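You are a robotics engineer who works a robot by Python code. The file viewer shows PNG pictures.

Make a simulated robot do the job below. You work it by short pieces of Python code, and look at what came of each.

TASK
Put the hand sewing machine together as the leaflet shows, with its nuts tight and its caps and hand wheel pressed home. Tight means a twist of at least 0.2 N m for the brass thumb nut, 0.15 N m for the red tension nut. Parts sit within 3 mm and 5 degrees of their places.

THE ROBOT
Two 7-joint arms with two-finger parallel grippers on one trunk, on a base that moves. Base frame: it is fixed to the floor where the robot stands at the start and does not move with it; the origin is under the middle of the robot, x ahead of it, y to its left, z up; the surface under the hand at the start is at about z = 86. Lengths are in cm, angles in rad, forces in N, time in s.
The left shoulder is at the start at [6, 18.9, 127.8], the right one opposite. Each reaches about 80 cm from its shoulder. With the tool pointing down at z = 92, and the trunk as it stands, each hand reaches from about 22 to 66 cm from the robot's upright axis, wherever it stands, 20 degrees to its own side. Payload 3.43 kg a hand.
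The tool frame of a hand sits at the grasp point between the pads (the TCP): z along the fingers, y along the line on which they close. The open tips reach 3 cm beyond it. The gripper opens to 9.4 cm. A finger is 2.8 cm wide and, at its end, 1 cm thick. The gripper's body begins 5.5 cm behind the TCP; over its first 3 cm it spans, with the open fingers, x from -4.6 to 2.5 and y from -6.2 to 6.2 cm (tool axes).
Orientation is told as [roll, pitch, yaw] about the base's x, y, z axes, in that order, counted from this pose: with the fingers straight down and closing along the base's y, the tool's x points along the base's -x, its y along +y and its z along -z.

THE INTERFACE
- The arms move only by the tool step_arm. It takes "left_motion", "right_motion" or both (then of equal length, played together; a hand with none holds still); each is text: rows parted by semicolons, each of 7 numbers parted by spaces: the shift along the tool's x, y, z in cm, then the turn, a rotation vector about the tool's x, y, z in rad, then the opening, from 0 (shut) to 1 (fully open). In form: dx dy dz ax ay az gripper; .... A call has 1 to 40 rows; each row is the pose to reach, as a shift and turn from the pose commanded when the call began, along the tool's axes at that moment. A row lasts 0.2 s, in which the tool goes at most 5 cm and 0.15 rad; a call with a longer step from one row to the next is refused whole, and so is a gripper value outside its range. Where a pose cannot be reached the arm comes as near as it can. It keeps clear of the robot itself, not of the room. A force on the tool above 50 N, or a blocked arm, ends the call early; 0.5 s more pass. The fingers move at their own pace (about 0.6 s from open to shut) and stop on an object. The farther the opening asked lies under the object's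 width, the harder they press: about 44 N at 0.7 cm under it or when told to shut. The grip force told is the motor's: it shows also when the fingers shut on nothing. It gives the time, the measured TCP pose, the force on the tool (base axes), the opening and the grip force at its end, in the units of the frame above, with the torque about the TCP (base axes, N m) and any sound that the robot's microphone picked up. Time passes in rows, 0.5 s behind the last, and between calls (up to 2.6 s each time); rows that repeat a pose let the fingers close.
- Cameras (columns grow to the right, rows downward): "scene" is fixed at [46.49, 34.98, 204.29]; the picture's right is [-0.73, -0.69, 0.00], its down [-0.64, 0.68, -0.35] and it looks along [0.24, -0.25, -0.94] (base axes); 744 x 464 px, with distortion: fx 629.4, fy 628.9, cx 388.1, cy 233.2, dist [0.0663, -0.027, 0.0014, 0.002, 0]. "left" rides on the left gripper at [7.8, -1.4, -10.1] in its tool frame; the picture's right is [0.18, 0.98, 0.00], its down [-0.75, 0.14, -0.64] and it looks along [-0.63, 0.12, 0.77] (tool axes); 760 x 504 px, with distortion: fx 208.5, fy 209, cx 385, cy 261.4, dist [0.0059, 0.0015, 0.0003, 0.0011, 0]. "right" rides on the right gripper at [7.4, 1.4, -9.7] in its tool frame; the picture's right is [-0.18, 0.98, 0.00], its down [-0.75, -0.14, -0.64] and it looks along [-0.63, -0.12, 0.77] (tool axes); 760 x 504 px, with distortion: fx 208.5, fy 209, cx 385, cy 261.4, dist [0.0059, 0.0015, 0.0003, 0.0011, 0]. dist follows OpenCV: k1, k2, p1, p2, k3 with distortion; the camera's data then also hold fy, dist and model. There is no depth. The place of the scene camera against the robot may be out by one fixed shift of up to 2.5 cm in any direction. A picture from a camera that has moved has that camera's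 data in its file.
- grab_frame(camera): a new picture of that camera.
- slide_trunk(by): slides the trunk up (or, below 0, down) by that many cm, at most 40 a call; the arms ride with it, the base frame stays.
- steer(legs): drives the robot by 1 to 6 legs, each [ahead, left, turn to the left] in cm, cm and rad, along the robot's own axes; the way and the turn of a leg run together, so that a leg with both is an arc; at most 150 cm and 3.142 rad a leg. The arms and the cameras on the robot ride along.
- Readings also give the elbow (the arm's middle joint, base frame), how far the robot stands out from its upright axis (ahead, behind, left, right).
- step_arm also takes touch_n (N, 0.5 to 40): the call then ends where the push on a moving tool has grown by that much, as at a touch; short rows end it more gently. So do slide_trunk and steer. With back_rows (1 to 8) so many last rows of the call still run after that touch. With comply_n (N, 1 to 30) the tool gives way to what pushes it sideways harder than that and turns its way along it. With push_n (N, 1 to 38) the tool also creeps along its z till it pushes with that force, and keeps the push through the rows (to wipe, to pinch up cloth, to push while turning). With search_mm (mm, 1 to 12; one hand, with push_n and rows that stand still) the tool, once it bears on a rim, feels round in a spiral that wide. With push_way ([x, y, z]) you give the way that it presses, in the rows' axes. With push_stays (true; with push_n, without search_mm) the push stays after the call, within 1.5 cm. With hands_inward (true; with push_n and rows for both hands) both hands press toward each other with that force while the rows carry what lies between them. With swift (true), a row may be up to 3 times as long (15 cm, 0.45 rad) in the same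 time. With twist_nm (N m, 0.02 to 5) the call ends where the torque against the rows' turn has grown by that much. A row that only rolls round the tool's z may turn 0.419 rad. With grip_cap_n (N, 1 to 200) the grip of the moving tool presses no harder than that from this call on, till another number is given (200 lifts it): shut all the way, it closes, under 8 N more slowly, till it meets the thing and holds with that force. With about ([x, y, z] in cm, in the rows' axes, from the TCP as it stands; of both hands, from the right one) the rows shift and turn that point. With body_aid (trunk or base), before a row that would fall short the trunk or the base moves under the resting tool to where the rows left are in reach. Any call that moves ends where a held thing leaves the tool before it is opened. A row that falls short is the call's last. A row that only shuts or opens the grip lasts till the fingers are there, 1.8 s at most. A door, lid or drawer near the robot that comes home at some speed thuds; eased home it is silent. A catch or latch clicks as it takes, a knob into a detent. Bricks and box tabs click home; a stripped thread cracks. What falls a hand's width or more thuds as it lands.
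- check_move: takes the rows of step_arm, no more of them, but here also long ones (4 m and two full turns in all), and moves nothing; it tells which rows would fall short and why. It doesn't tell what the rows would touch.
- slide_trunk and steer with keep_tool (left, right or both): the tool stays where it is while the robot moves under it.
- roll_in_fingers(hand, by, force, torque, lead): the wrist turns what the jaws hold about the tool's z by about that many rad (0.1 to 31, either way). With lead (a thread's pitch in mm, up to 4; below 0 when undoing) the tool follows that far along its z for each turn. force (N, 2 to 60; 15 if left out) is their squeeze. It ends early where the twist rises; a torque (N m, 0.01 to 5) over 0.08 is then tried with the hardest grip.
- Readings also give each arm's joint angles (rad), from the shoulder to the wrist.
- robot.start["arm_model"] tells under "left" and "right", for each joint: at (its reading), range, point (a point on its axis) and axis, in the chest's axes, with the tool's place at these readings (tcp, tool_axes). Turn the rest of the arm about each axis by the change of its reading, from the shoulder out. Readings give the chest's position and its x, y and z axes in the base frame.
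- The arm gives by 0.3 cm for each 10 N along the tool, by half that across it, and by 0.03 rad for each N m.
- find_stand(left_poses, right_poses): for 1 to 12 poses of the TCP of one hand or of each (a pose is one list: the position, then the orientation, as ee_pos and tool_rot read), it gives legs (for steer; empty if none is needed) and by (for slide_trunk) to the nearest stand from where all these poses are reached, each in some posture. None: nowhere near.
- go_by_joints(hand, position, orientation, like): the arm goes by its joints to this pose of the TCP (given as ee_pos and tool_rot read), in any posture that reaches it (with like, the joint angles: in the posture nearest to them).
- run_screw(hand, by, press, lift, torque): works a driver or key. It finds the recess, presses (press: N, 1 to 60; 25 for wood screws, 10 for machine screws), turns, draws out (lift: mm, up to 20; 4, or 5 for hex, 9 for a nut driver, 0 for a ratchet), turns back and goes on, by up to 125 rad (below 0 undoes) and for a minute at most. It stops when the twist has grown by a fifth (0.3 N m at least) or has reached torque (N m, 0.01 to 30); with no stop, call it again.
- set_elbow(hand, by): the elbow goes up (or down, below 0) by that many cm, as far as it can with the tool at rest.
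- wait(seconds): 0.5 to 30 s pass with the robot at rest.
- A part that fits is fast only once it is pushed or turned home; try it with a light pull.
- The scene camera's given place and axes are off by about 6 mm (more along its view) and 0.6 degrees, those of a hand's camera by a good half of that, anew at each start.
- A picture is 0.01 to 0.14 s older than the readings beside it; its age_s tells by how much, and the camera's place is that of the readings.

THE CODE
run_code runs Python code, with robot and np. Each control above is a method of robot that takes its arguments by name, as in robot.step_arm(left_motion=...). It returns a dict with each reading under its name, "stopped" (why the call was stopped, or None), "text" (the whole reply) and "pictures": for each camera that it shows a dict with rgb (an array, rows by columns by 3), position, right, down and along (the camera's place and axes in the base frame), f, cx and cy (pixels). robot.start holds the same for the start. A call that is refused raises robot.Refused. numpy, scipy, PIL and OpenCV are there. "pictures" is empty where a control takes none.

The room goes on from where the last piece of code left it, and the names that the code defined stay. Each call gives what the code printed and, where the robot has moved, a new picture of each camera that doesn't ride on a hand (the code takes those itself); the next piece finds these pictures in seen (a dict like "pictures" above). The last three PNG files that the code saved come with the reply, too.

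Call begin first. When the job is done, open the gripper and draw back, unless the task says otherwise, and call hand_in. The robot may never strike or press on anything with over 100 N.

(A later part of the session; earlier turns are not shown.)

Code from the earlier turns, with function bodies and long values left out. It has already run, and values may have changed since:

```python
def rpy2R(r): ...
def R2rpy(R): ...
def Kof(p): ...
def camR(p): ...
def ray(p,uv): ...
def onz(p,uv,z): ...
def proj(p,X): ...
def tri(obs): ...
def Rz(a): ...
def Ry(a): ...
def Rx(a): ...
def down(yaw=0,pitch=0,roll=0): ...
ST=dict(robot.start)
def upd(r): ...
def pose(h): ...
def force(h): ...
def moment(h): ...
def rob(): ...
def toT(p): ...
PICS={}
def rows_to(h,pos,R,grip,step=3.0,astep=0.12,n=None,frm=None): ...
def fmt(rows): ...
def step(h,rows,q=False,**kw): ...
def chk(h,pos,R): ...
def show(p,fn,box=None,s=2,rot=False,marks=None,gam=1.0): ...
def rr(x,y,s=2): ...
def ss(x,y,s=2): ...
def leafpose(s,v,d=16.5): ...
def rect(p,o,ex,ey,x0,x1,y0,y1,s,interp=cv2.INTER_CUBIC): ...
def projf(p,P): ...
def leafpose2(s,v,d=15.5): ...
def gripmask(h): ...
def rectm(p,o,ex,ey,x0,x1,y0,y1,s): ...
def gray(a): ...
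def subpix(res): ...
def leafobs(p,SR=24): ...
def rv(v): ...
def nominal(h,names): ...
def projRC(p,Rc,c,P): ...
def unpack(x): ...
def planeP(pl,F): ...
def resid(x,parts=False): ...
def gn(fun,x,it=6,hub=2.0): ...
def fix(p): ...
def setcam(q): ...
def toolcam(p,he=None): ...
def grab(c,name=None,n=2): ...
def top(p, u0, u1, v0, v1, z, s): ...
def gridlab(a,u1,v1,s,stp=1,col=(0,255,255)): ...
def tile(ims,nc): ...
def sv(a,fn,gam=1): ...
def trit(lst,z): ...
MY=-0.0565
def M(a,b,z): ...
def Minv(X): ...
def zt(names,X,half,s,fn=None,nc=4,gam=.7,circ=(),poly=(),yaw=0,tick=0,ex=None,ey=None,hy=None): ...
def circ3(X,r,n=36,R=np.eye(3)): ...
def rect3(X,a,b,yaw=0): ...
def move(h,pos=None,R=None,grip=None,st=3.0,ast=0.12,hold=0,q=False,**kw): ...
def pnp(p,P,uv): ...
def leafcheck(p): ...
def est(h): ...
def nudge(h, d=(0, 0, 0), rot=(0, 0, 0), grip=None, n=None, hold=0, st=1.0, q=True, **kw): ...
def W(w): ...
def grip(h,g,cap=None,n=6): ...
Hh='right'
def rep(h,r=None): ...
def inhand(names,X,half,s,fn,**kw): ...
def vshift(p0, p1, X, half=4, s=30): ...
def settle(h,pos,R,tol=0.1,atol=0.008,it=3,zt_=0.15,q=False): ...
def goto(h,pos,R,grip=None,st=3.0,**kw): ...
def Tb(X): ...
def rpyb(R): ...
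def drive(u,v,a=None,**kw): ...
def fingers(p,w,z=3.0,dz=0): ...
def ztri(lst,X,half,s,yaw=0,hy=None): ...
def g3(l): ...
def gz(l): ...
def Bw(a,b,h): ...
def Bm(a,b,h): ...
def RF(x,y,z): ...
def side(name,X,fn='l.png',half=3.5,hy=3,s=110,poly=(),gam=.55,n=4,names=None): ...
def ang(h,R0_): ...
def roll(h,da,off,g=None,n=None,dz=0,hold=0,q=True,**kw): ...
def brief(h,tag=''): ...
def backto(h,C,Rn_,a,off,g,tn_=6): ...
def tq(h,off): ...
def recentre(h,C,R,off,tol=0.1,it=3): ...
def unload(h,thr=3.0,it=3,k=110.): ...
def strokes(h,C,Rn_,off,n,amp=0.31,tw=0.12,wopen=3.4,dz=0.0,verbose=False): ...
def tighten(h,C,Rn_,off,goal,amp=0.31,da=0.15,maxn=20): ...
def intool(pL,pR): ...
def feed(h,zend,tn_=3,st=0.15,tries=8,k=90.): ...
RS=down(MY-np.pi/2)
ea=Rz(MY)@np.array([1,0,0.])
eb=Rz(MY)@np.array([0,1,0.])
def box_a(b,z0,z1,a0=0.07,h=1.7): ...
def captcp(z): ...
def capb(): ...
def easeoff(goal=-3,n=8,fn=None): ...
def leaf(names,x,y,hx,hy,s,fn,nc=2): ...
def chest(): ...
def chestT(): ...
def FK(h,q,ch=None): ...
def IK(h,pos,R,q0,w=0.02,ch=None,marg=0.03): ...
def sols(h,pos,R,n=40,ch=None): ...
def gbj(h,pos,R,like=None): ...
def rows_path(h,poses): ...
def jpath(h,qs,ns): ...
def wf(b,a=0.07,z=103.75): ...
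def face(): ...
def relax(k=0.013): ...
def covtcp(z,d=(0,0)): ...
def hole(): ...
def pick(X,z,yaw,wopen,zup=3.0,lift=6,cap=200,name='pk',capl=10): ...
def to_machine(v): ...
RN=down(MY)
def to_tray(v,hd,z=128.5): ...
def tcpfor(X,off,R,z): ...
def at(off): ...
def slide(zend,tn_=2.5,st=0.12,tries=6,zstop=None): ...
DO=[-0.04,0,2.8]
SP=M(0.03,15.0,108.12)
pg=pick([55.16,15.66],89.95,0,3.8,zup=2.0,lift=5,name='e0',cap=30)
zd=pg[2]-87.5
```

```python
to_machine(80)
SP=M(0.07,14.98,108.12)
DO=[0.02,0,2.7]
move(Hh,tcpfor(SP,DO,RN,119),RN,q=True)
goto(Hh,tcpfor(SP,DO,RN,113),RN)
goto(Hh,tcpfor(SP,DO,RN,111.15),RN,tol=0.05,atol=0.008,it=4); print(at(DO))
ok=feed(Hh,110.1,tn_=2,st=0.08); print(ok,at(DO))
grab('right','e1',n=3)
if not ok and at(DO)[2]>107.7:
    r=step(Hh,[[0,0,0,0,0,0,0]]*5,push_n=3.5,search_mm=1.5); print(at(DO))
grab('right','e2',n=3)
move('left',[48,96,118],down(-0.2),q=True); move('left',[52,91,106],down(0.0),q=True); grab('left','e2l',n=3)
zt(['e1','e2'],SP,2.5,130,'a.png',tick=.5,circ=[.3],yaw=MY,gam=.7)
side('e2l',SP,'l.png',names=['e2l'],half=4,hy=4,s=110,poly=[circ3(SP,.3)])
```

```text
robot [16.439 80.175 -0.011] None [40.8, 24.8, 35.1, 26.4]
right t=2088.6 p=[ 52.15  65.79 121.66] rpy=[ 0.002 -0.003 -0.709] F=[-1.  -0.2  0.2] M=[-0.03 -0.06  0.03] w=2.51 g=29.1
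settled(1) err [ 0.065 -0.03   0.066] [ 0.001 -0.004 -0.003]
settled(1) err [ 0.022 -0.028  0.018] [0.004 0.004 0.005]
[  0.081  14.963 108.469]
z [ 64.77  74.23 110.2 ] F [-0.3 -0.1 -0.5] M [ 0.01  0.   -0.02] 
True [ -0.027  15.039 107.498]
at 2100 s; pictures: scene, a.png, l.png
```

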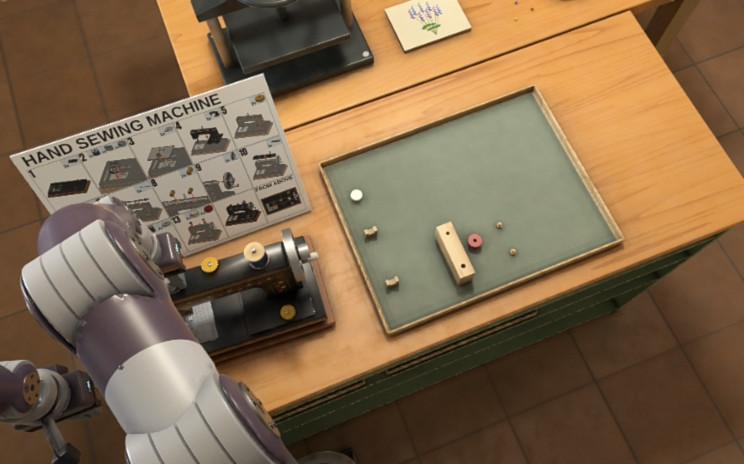

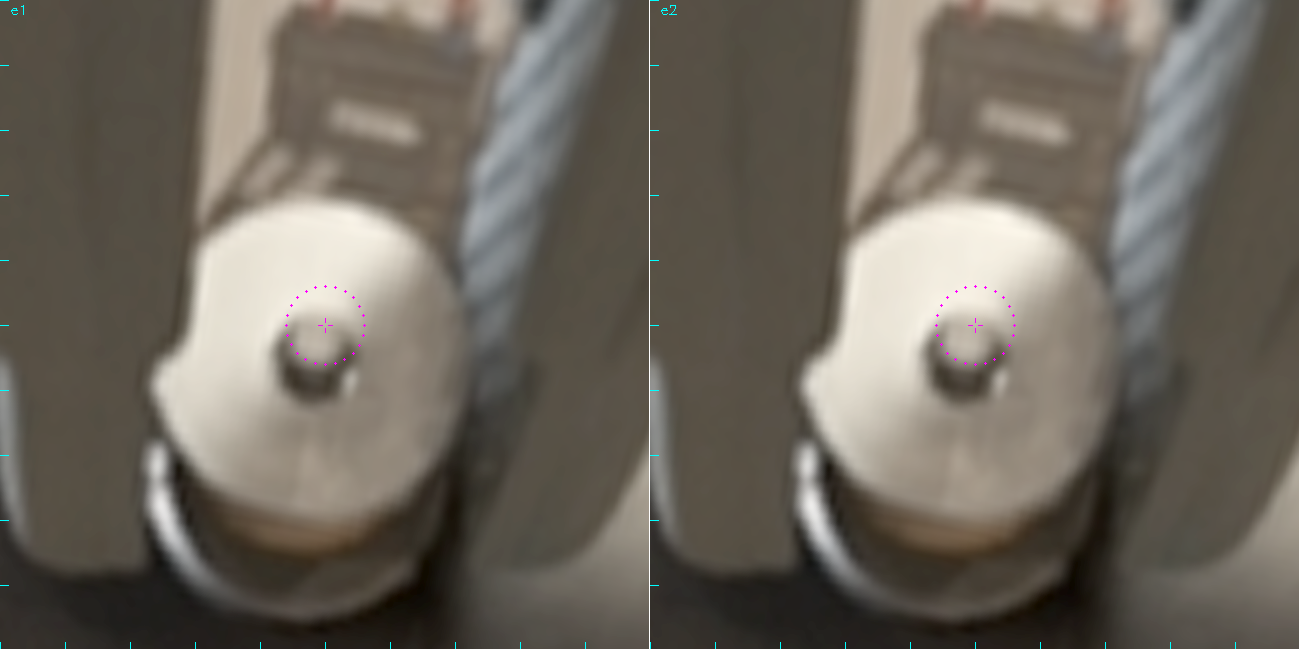

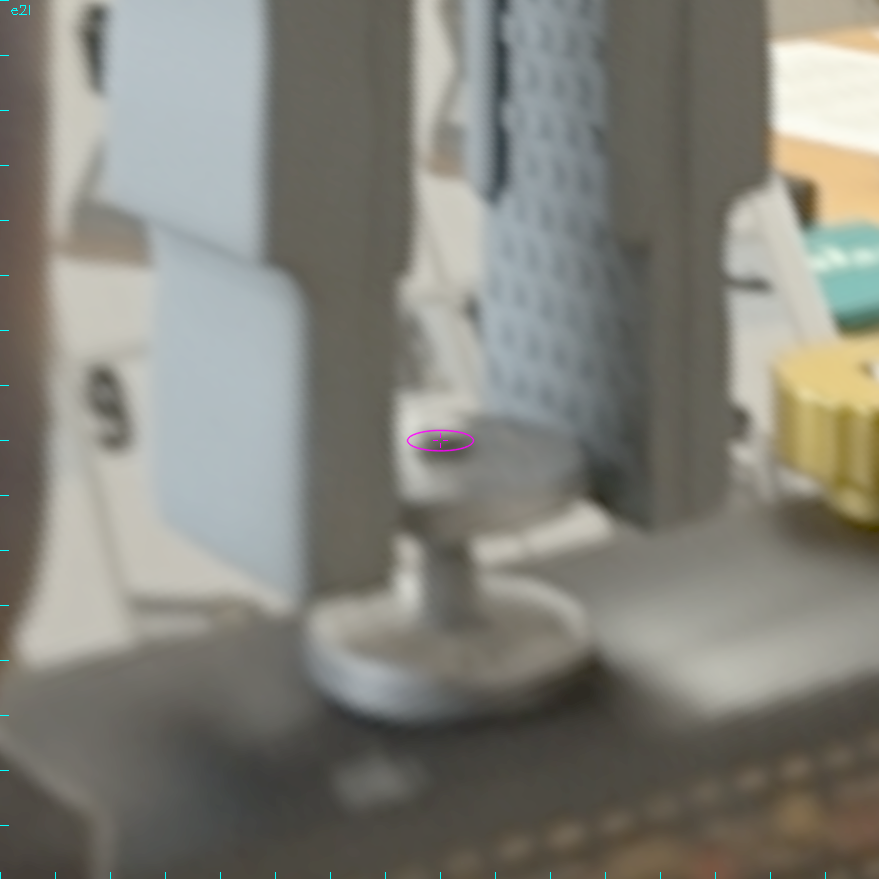

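```python
ok=feed(Hh,109.35,tn_=2.5,st=0.08); print(ok,at(DO))
grip(Hh,W(3.7),n=4)
nudge(Hh,[0,0,6],st=1.2,hold=2); rep(Hh)
grab('right','e3',n=3); grab('left','e3l',n=4)
zt(['e3'],SP,2.5,130,'a.png',tick=.5,circ=[.3],yaw=MY,gam=.9)
side('e3l',SP-[0,0,1],'l.png',names=['e3l'],half=4,hy=3,s=130,poly=[circ3(SP,.3),circ3([SP[0],SP[1],106.75],1.3)],gam=.8)
```

```text
z [ 64.88  74.27 109.34] F [ 0.3 -0.9  0.2] M [-0.02 -0.03  0.01] 
True [  0.08   15.092 106.642]
right t=2104.1 p=[ 64.84  74.28 109.44] rpy=[ 0.003  0.008 -0.05 ] F=[ 0.1 -0.5 -0.2] M=[-0.   -0.01 -0.02] w=3.68 g=0.1
right t=2105.8 p=[ 64.99  74.3  115.57] rpy=[ 0.004  0.006 -0.05 ] F=[ 0.5 -0.4 -0.7] M=[-0.   -0.01 -0.05] w=3.68 g=0.1
at 2106 s; pictures: scene, a.png, l.png
```

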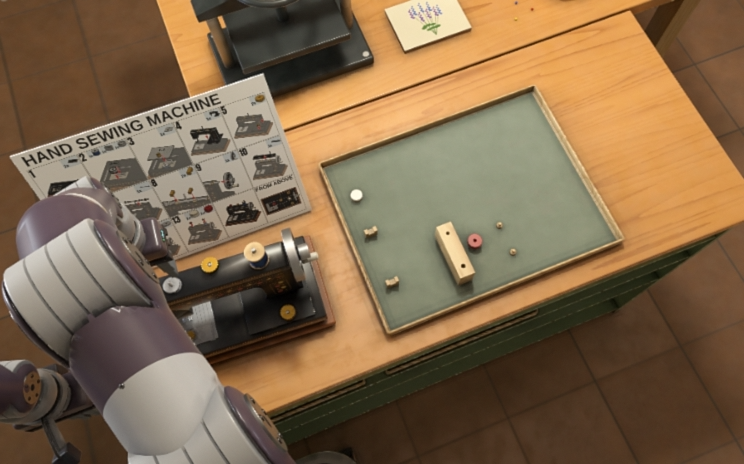

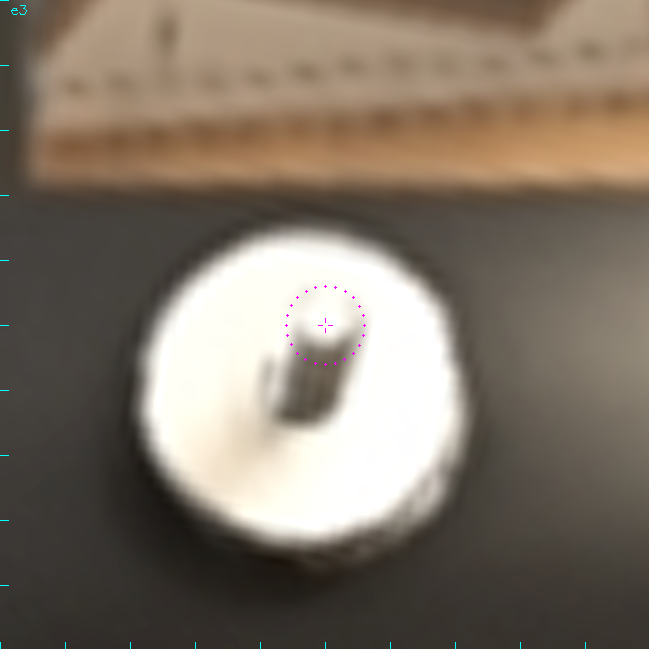

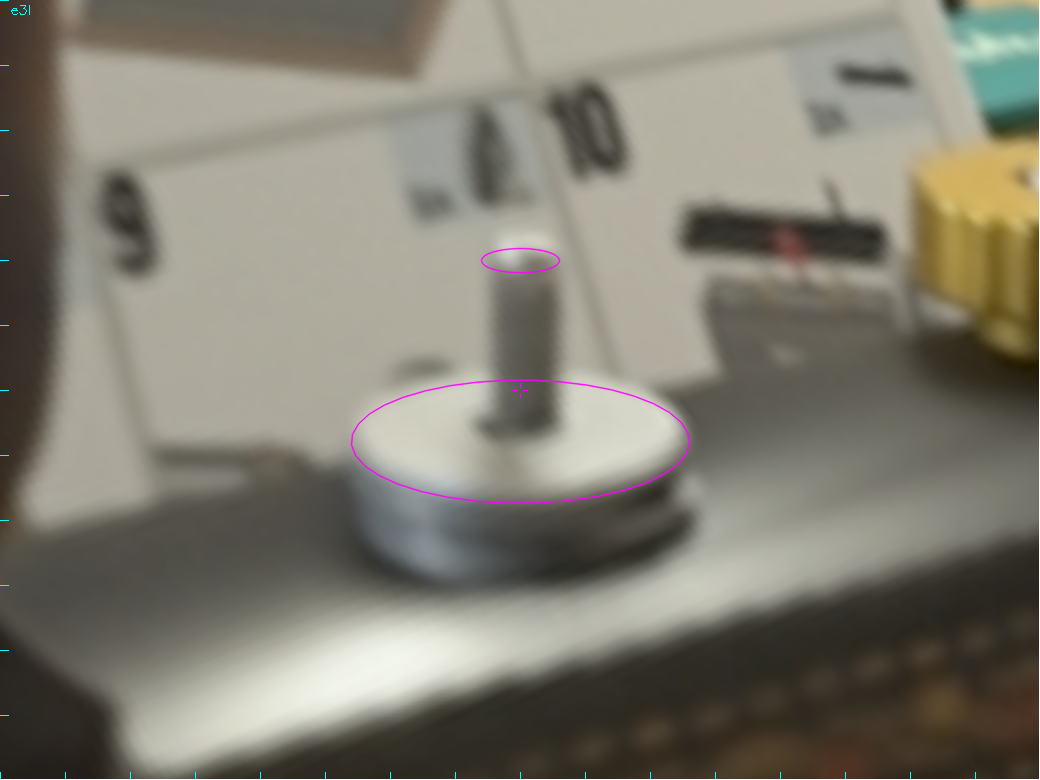

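```python
move('left',[48,96,118],down(0.0),q=True); move('left',RF(27.5,30,122),down(0),q=True)
to_tray(34,1.2)
move(Hh,[48,45,110],down(0.3),q=True)
move(Hh,[64,36,108],down(0.0),grip=W(4.5))
goto(Hh,[80,39,99],down(0)); grab('right','k0',n=3)
goto(Hh,[77.3,39.5,95],down(0)); grab('right','k1',n=3)
goto(Hh,[77.3,38,96],down(1.3)); grab('right','k2',n=3)
zt(['k0','k1','k2'],[77.33,39.8,87.7],2.5,100,'a.png',tick=.5,circ=[1.2],gam=1)
show(PICS['k2'],'b.png',s=2,rot=True,gam=.8)
```

```text
robot [11.589 33.313 -0.013] None [41.2, 25.0, 35.1, 26.6]
robot [15.42  34.386  1.196] None [41.2, 25.6, 35.2, 26.4]
[28.84, 24.3, 128.62] [ 41.704  62.975 109.63 ] [ -2.633  70.824 110.86 ]
right t=2126.7 p=[ 64.03  35.89 108.32] rpy=[-0.002  0.003 -0.002] F=[-0.2 -0.2  0. ] M=[ 0.01 -0.    0.03] w=4.47 g=0.2
settled(1) err [ 0.062  0.013 -0.041] [-0.001 -0.003 -0.003]
settled(3) err [-0.099 -0.048  0.089] [ 0.004 -0.005  0.003]
settled(1) err [ 0.009  0.041 -0.042] [ 0.004  0.003 -0.   ]
at 2136 s; pictures: scene, a.png, b.png
```

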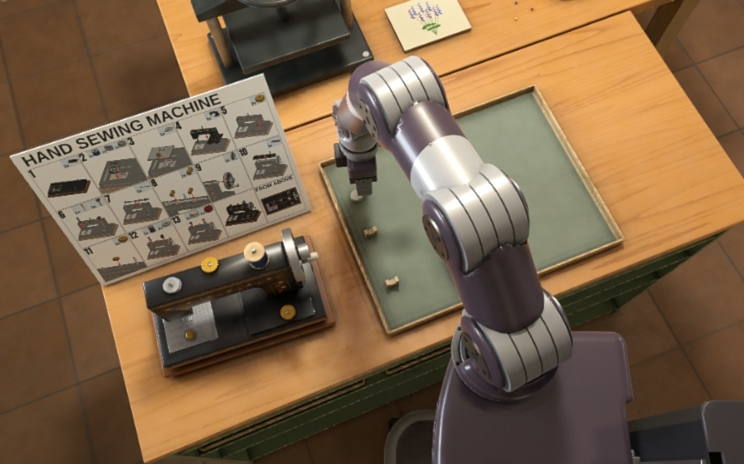

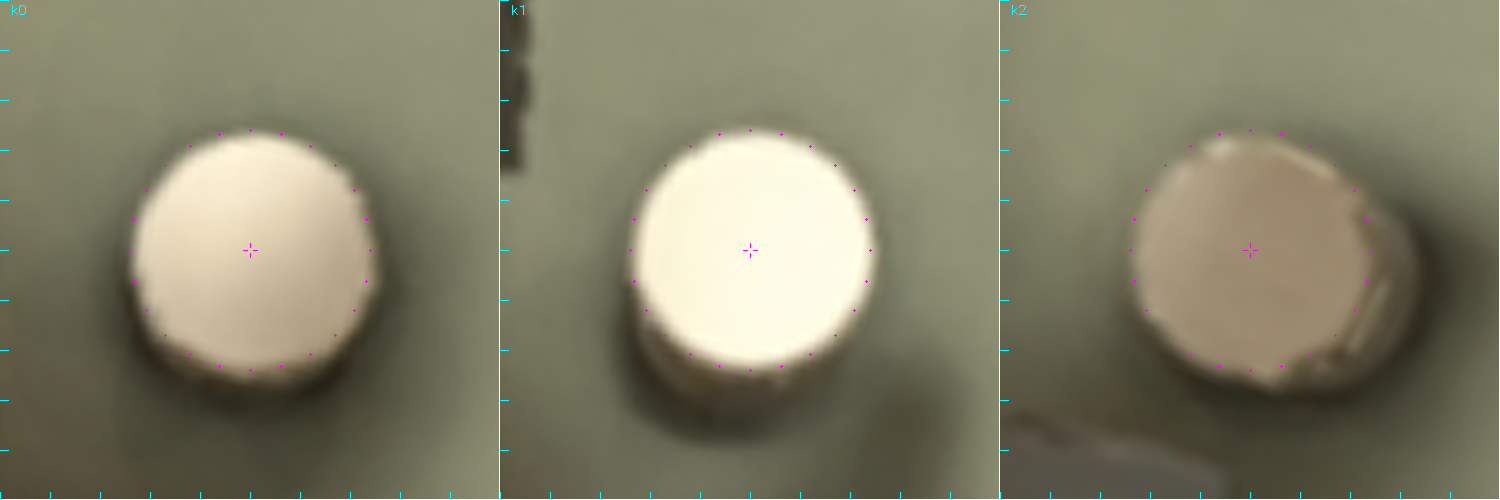

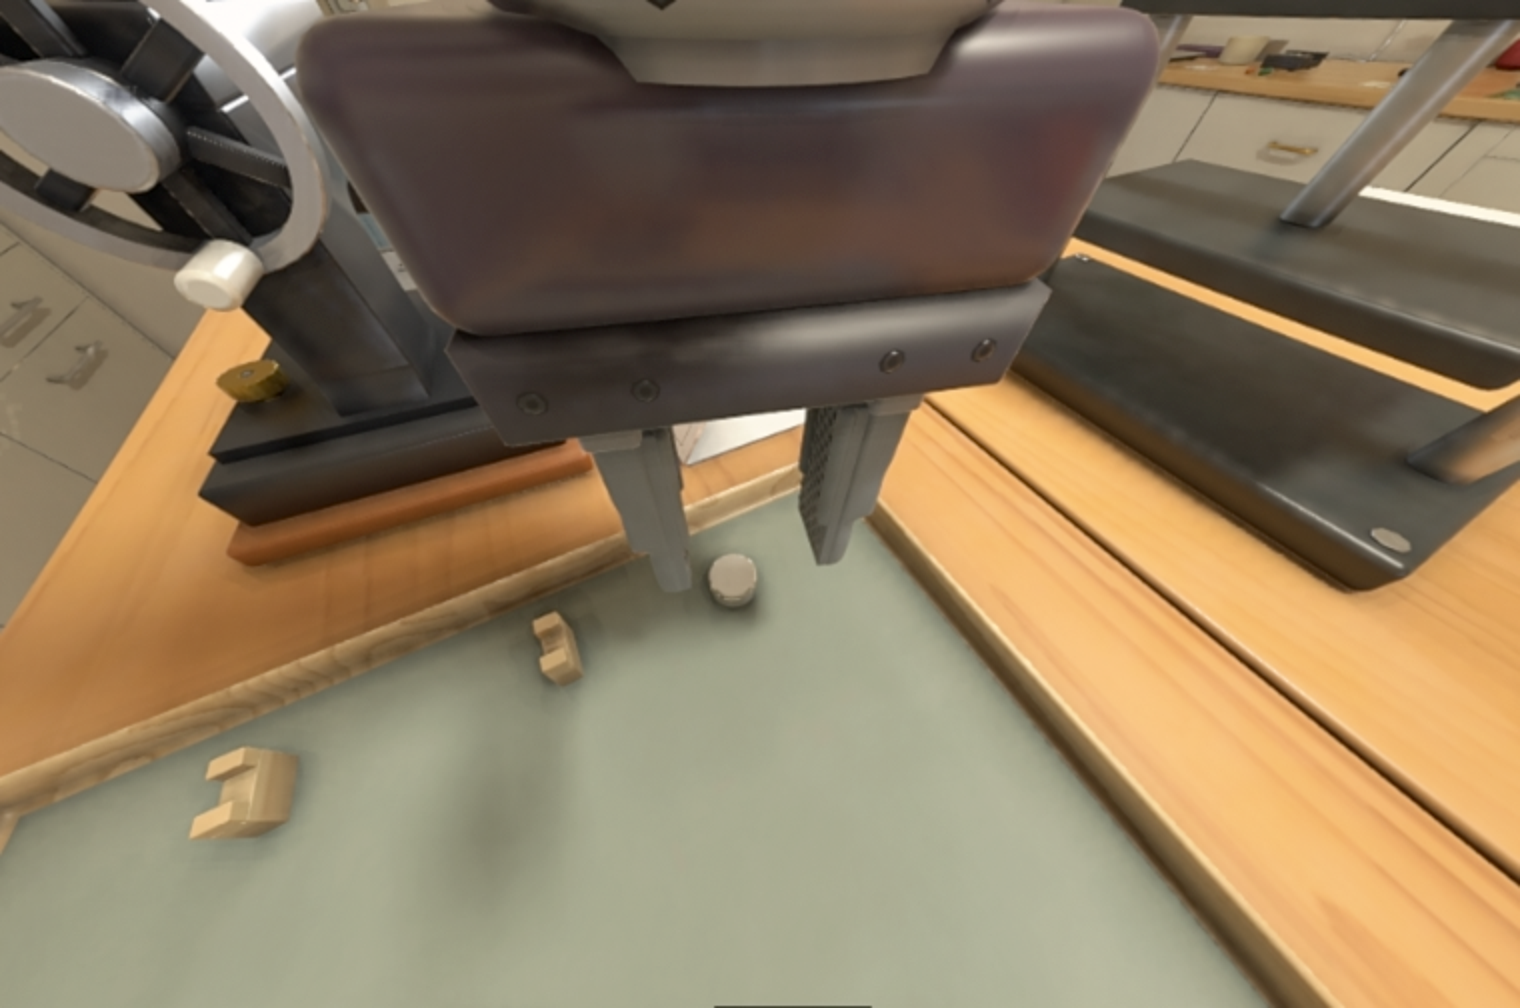

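```python
P,e=ztri([('k0',255,252),('k1',254,249),('k2',252,254)],[77.33,39.8,87.7],2.5,100); print(P,e)
pg=pick(P,89.7,1.5,3.9,zup=2.5,lift=7,name='k3')
zk=pg[2]-87.7; print(zk)
inhand(['k30','k31','k32'],[0,0,zk],2.2,110,'a.png',tick=.5,circ=[1.2],gam=.9)
```

```text
[77.292 39.756 87.769] [0.  0.2 0.2]
settled(1) err [0.007 0.041 0.013] [-0.005 -0.003 -0.005]
z [77.24 39.78 89.84] F [ 0.1  0.4 -0.2] M [-0.02  0.01 -0.01] 
settled(3) err [-0.185  0.011  0.094] [-0.007 -0.002  0.006]
right t=2144.1 p=[77.14 39.69 89.86] rpy=[-0.003  0.003  1.504] F=[-0.2  0.7  0. ] M=[ 0.   -0.03  0.  ] w=2.33 g=11.3
right t=2145.0 p=[77.22 39.71 89.79] rpy=[-0.002  0.003  1.504] F=[ 0.4 -0.5 -0.7] M=[-0.02  0.    0.02] w=2.27 g=42.7
gripped at [77.159 39.73  89.736] [-0.001  0.002  1.504]
right t=2147.2 p=[77.15 39.98 96.72] rpy=[-0.002  0.003  1.504] F=[-0.1  0.9 -0.5] M=[-0.04  0.    0.01] w=2.27 g=42.6
2.0364073251871417
at 2147 s; pictures: scene, a.png
```

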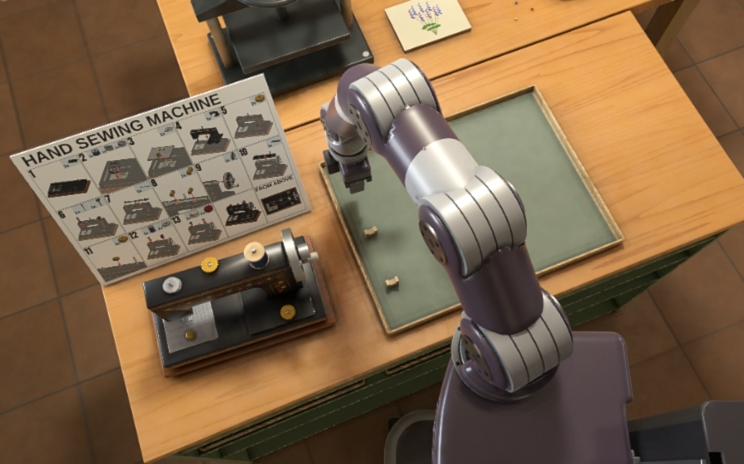

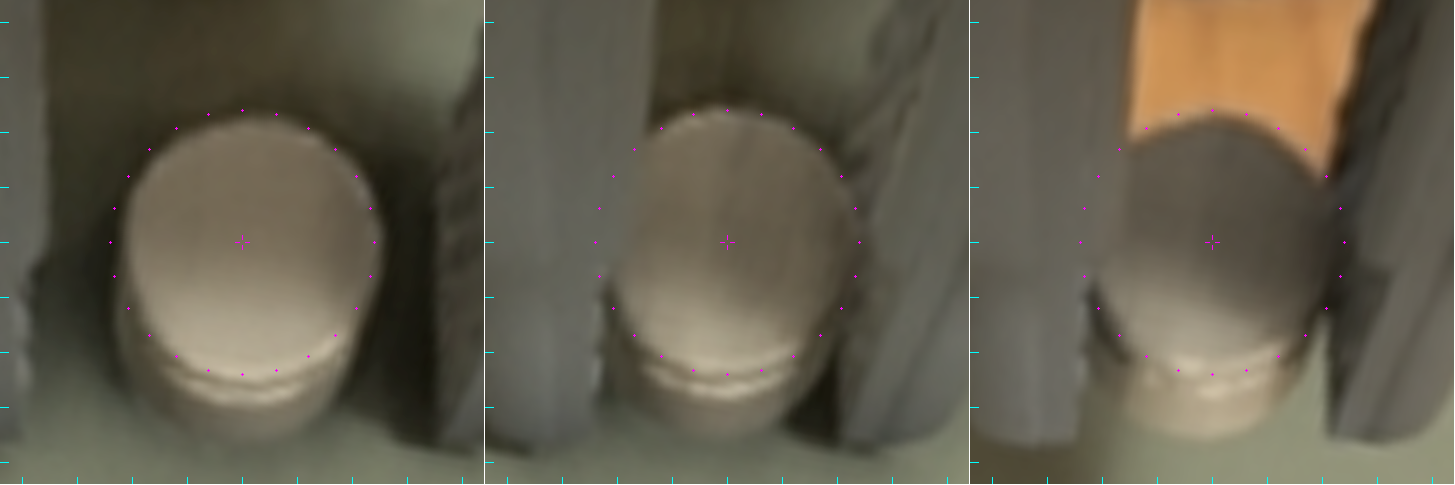

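```python
move(Hh,[70,34,109],down(0.6),q=True)
upd(robot.slide_trunk(by=float(140-ST['chest position'][2]))); print(pose(Hh)[0])
move(Hh,RF(36,-14,122),down(rob()[2]-0.7),q=True)
drive(11.5,rob()[1],0); drive(16.5,66)
LP=M(0.04,0.97,111.1)
KO=[-0.02,0,3.4]
move(Hh,tcpfor(LP,KO,RS,120),RS,q=True)
goto(Hh,tcpfor(LP,KO,RS,118),RS); grab('right','k4',n=3)
goto(Hh,tcpfor(LP,KO,RS,115.0),RS,tol=0.05,atol=0.006,it=4); print(at(KO))
move('left',[48,84,116],down(-0.2),q=True); move('left',[51,77,108],down(0.0),q=True)
grab('left','k5l',n=4); grab('right','k5',n=3)
zt(['k4','k5'],LP,2.5,130,'a.png',tick=.5,circ=[.3],yaw=MY-np.pi/2,gam=.8)
p,R=est(Hh)
side('k5l',LP,'l.png',names=['k5l'],half=4,hy=4,s=110,poly=[circ3(LP,.3),circ3(p+R@np.array(KO),1.2)],gam=.8)
```

```text
[ 69.859  33.648 119.65 ]
robot [11.64  33.902 -0.015] None [41.3, 24.7, 35.2, 26.6]
robot [16.406 65.656 -0.005] None [41.2, 25.6, 35.3, 26.4]
settled(1) err [ 0.033 -0.032 -0.062] [ 0.004 -0.007  0.001]
settled(3) err [-0.025 -0.032  0.032] [0.001 0.    0.   ]
[  0.016   0.941 111.632]
at 2173 s; pictures: scene, a.png, l.png
```

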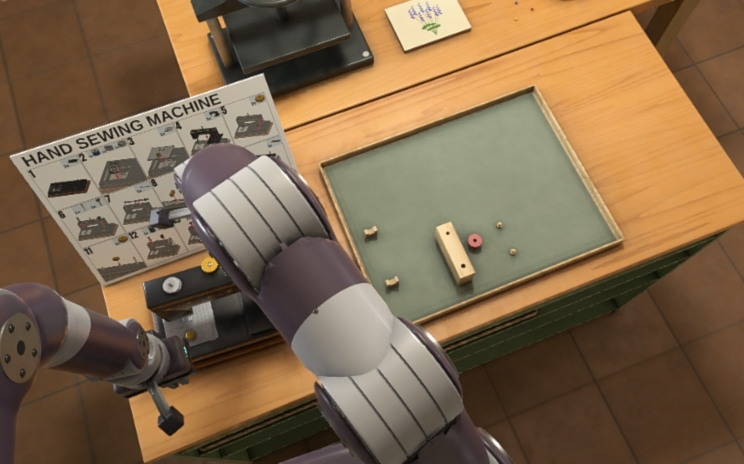

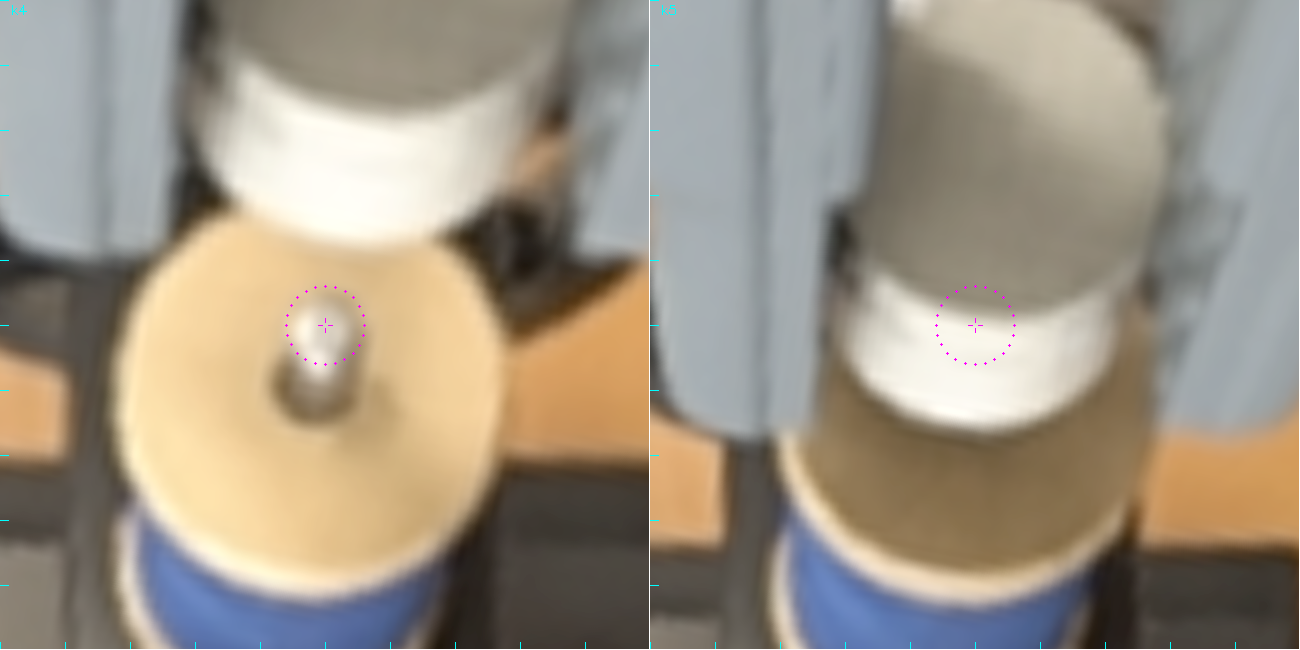

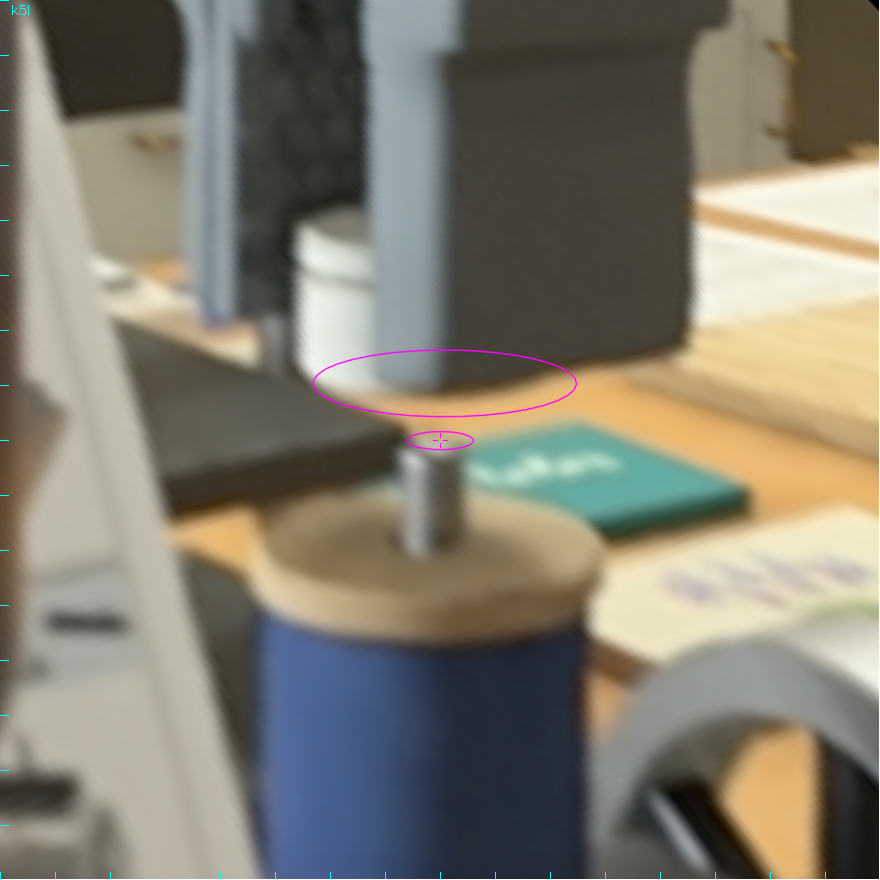

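```python
ok=feed(Hh,113.4,tn_=2.5,st=0.08); print(ok,at(KO))
if not ok and at(KO)[2]>110.75:
    r=step(Hh,[[0,0,0,0,0,0,0]]*5,push_n=5,search_mm=2); print(at(KO))
grab('left','k6l',n=4)
p,R=est(Hh)
side('k6l',LP,'l.png',names=['k6l'],half=4,hy=4,s=110,poly=[circ3(LP,.3),circ3(p+R@np.array(KO),1.2)],gam=.8)
```

```text
right t=2177.8 p=[ 64.04  60.29 113.52] rpy=[ 0.     0.002 -1.629] F=[0.  0.2 1.8] M=[ 0.06 -0.01  0.  ] w=2.27 g=43.3 | stopped in row 21 (right hand): the force on the tool changed by as much as was asked; the commanded pose now lies on the row's line, as far along as the tool got
z [ 63.93  60.21 113.49] F [0.  0.2 1.8] M [ 0.06 -0.01  0.  ] stop
False [ -0.047   0.978 110.094]
at 2178 s; pictures: scene, l.png
```

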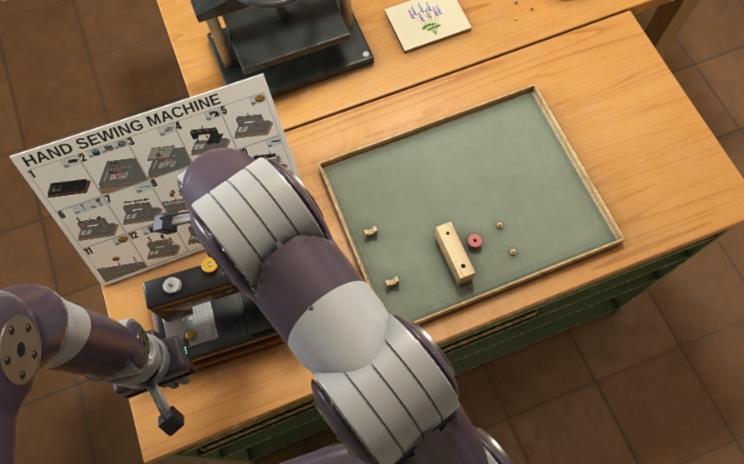

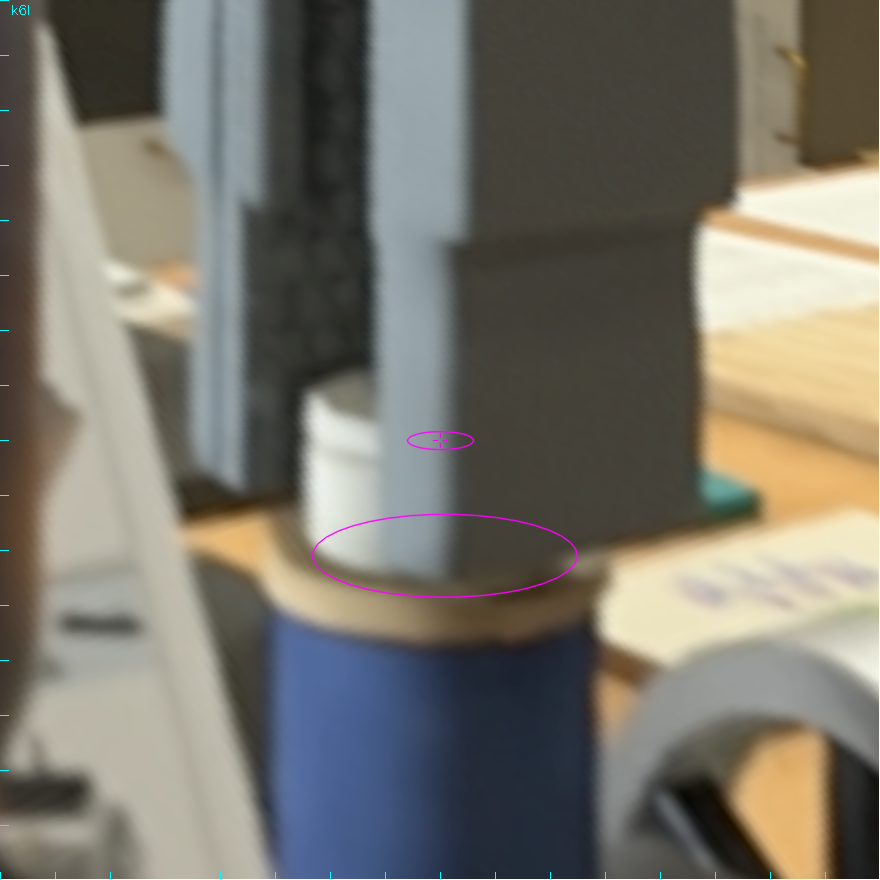

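```python
snap=False
for pn in (7,14,20):
    r=step(Hh,[[0,0,0,0,0,0,0]]*9,push_n=pn)
    print(pn,at(KO)); 
    if snap: break
    snap|='snap' in r['text']
print('snap',snap)
if snap: easeoff(-3)
grab('left','k7l',n=4)
side('k7l',LP,'l.png',names=['k7l'],half=4,hy=4,s=110,gam=.8)
```

```text
right t=2179.8 p=[ 64.03  60.3  113.52] rpy=[ 0.     0.    -1.629] F=[-0.8 -1.8  6.1] M=[-0.03  0.02  0.01] w=2.27 g=42.8
7 [ -0.063   0.98  110.094]
right t=2181.9 p=[ 64.03  60.3  113.52] rpy=[ 0.002  0.003 -1.629] F=[-1.7 -2.4 14.7] M=[-0.01  0.11 -0.01] w=2.27 g=43.0 | heard: snap
14 [ -0.057   0.991 110.093]
right t=2183.9 p=[ 64.03  60.3  113.52] rpy=[ 0.002  0.003 -1.629] F=[-2.1 -1.3 19.6] M=[-0.    0.19  0.01] w=2.27 g=43.2
20 [ -0.003   1.046 110.058]
snap True
[ -0.     1.06 113.46] [-2.4 -1.7 12.5]
[ -0.01   1.06 113.46] [-0.8 -2.   5.7]
[ -0.08   0.96 113.54] [0.9 0.7 3.2]
[ -0.07   0.96 113.54] [ 0.3 -0.5 -2.1]
[ -0.07   0.96 113.54] [ 0.  -0.5 -0.6]
[ -0.07   0.95 113.61] [-1.7  1.7 -3.7]
at 2188 s; pictures: scene, l.png
```

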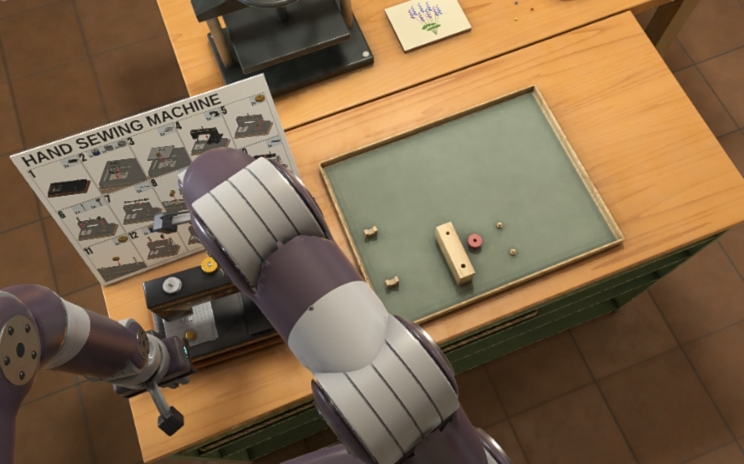

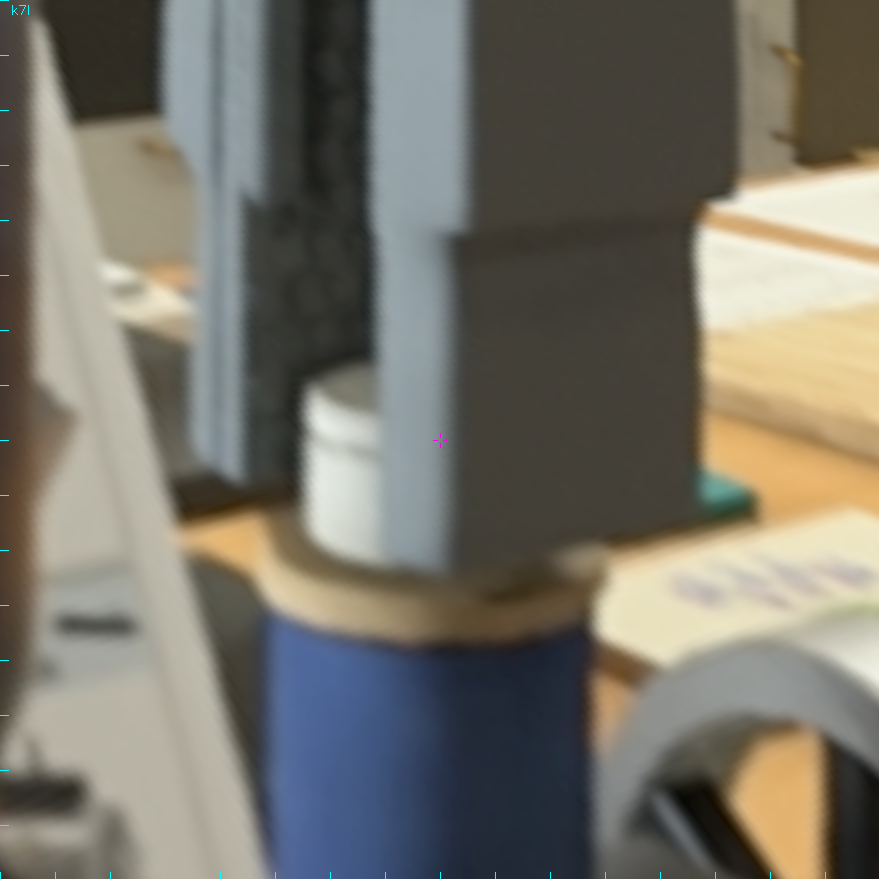

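```python
r=step(Hh,[[0,0,0,0,0,0,0]]*9,push_n=14); print(at(KO))
easeoff(1.5)
grip(Hh,W(3.6),n=4)
nudge(Hh,[0,0,6],st=1.2,hold=2); rep(Hh)
grab('left','k8l',n=4); grab('right','k8',n=3)
side('k8l',M(0.05,1.0,109),'l.png',names=['k8l'],half=5,hy=5,s=90,poly=[circ3(M(0.02,0.97,111.5),1.2),circ3(M(0.02,0.97,110.15),1.2)],gam=.8)
```

```text
right t=2190.1 p=[ 63.91  60.19 113.63] rpy=[ 0.     0.003 -1.629] F=[-4.9  1.2 13.5] M=[-0.02  0.14  0.04] w=2.27 g=43.0
[ -0.072   0.944 110.204]
[ -0.05   0.98 113.59] [-1.2  0.3  4.5]
[ -0.04   0.98 113.58] [-0.9 -0.2  3.8]
[ -0.04   0.98 113.58] [-0.5  0.2  5.8]
[ -0.05   0.98 113.58] [0.3 1.2 0.4]
right t=2194.1 p=[ 63.88  60.15 113.58] rpy=[ 0.     0.002 -1.629] F=[-0.3 -0.8  0.6] M=[ 0.04 -0.02 -0.02] w=3.6 g=0.0
right t=2196.0 p=[ 64.1   60.04 119.48] rpy=[ 0.     0.003 -1.629] F=[ 0.3 -1.4  0. ] M=[ 0.01 -0.02 -0.05] w=3.6 g=0.1
at 2196 s; pictures: scene, l.png
```

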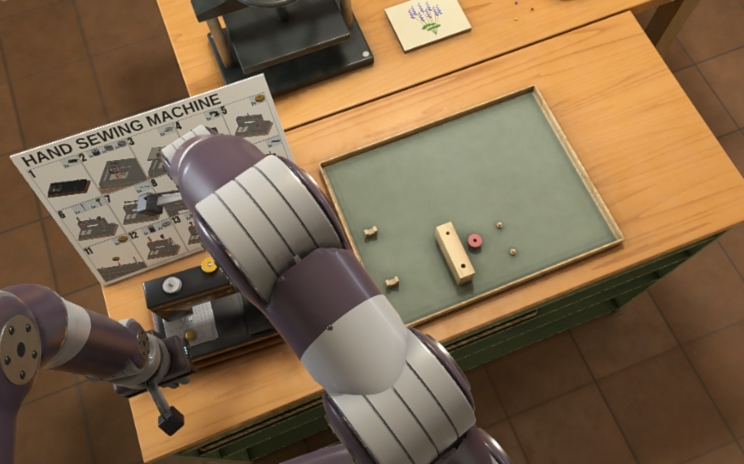

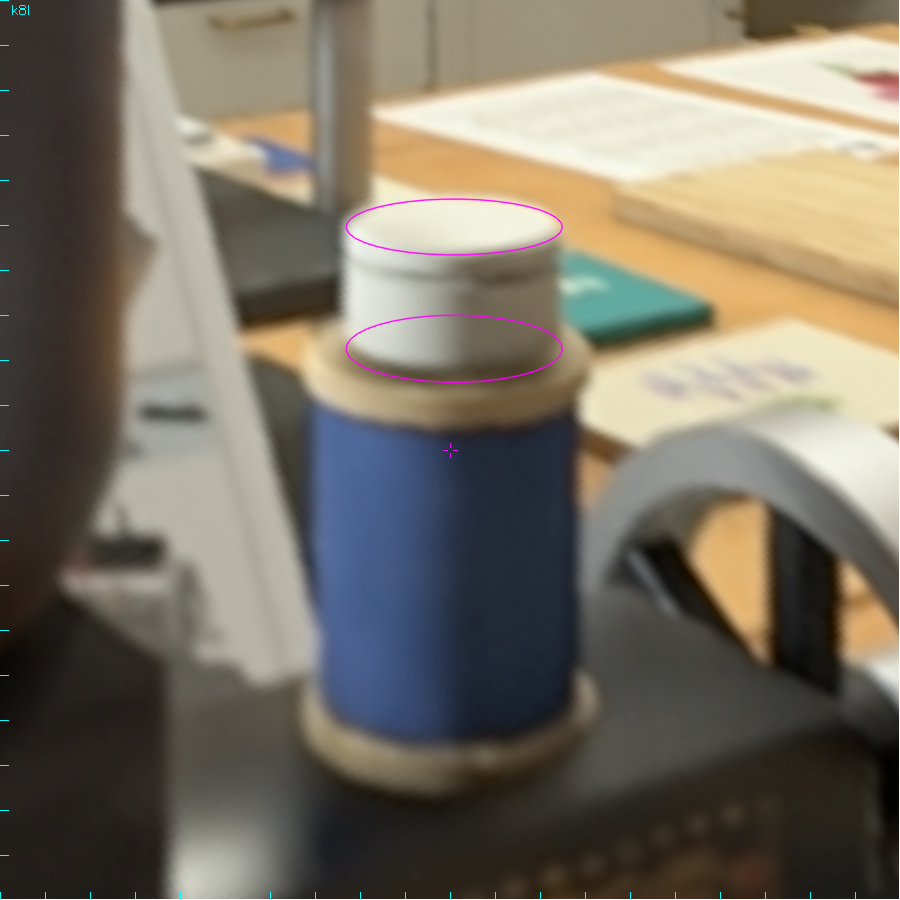

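```python
move('left',[47,84,118],down(0.1),q=True); move('left',RF(27.5,30,122),down(0),q=True)
move(Hh,pose(Hh)[0]+[0,0,2.5],q=True)
to_tray(38,0)
move(Hh,[58,21,106],down(0.3),grip=W(4.6),q=True)
goto(Hh,[61,21,99],down(0)); grab('right','r0',n=3)
goto(Hh,[59.6,21.8,96],down(1.5)); grab('right','r1',n=3)
goto(Hh,[59.6,24,99],down(1.5)); grab('right','r2',n=3)
zt(['r0','r1','r2'],[59.63,21.8,88.3],2.5,100,'a.png',tick=.5,circ=[1.5,.35],gam=.7)
show(PICS['r1'],'b.png',box=(280,120,500,300),s=5,rot=True,gam=.7)
```

```text
robot [16.395 37.754 -0.016] None [40.8, 25.5, 34.7, 26.4]
[31.42, 27.06, 128.53] [ 52.233  23.171 109.96 ] [ 44.39   67.214 111.07 ]
settled(1) err [ 0.035 -0.076  0.   ] [-0.     0.001  0.001]
settled(1) err [0.011 0.031 0.037] [ 0.001 -0.005 -0.005]
settled(2) err [-0.024 -0.027  0.055] [0.003 0.002 0.005]
at 2218 s; pictures: scene, a.png, b.png
```

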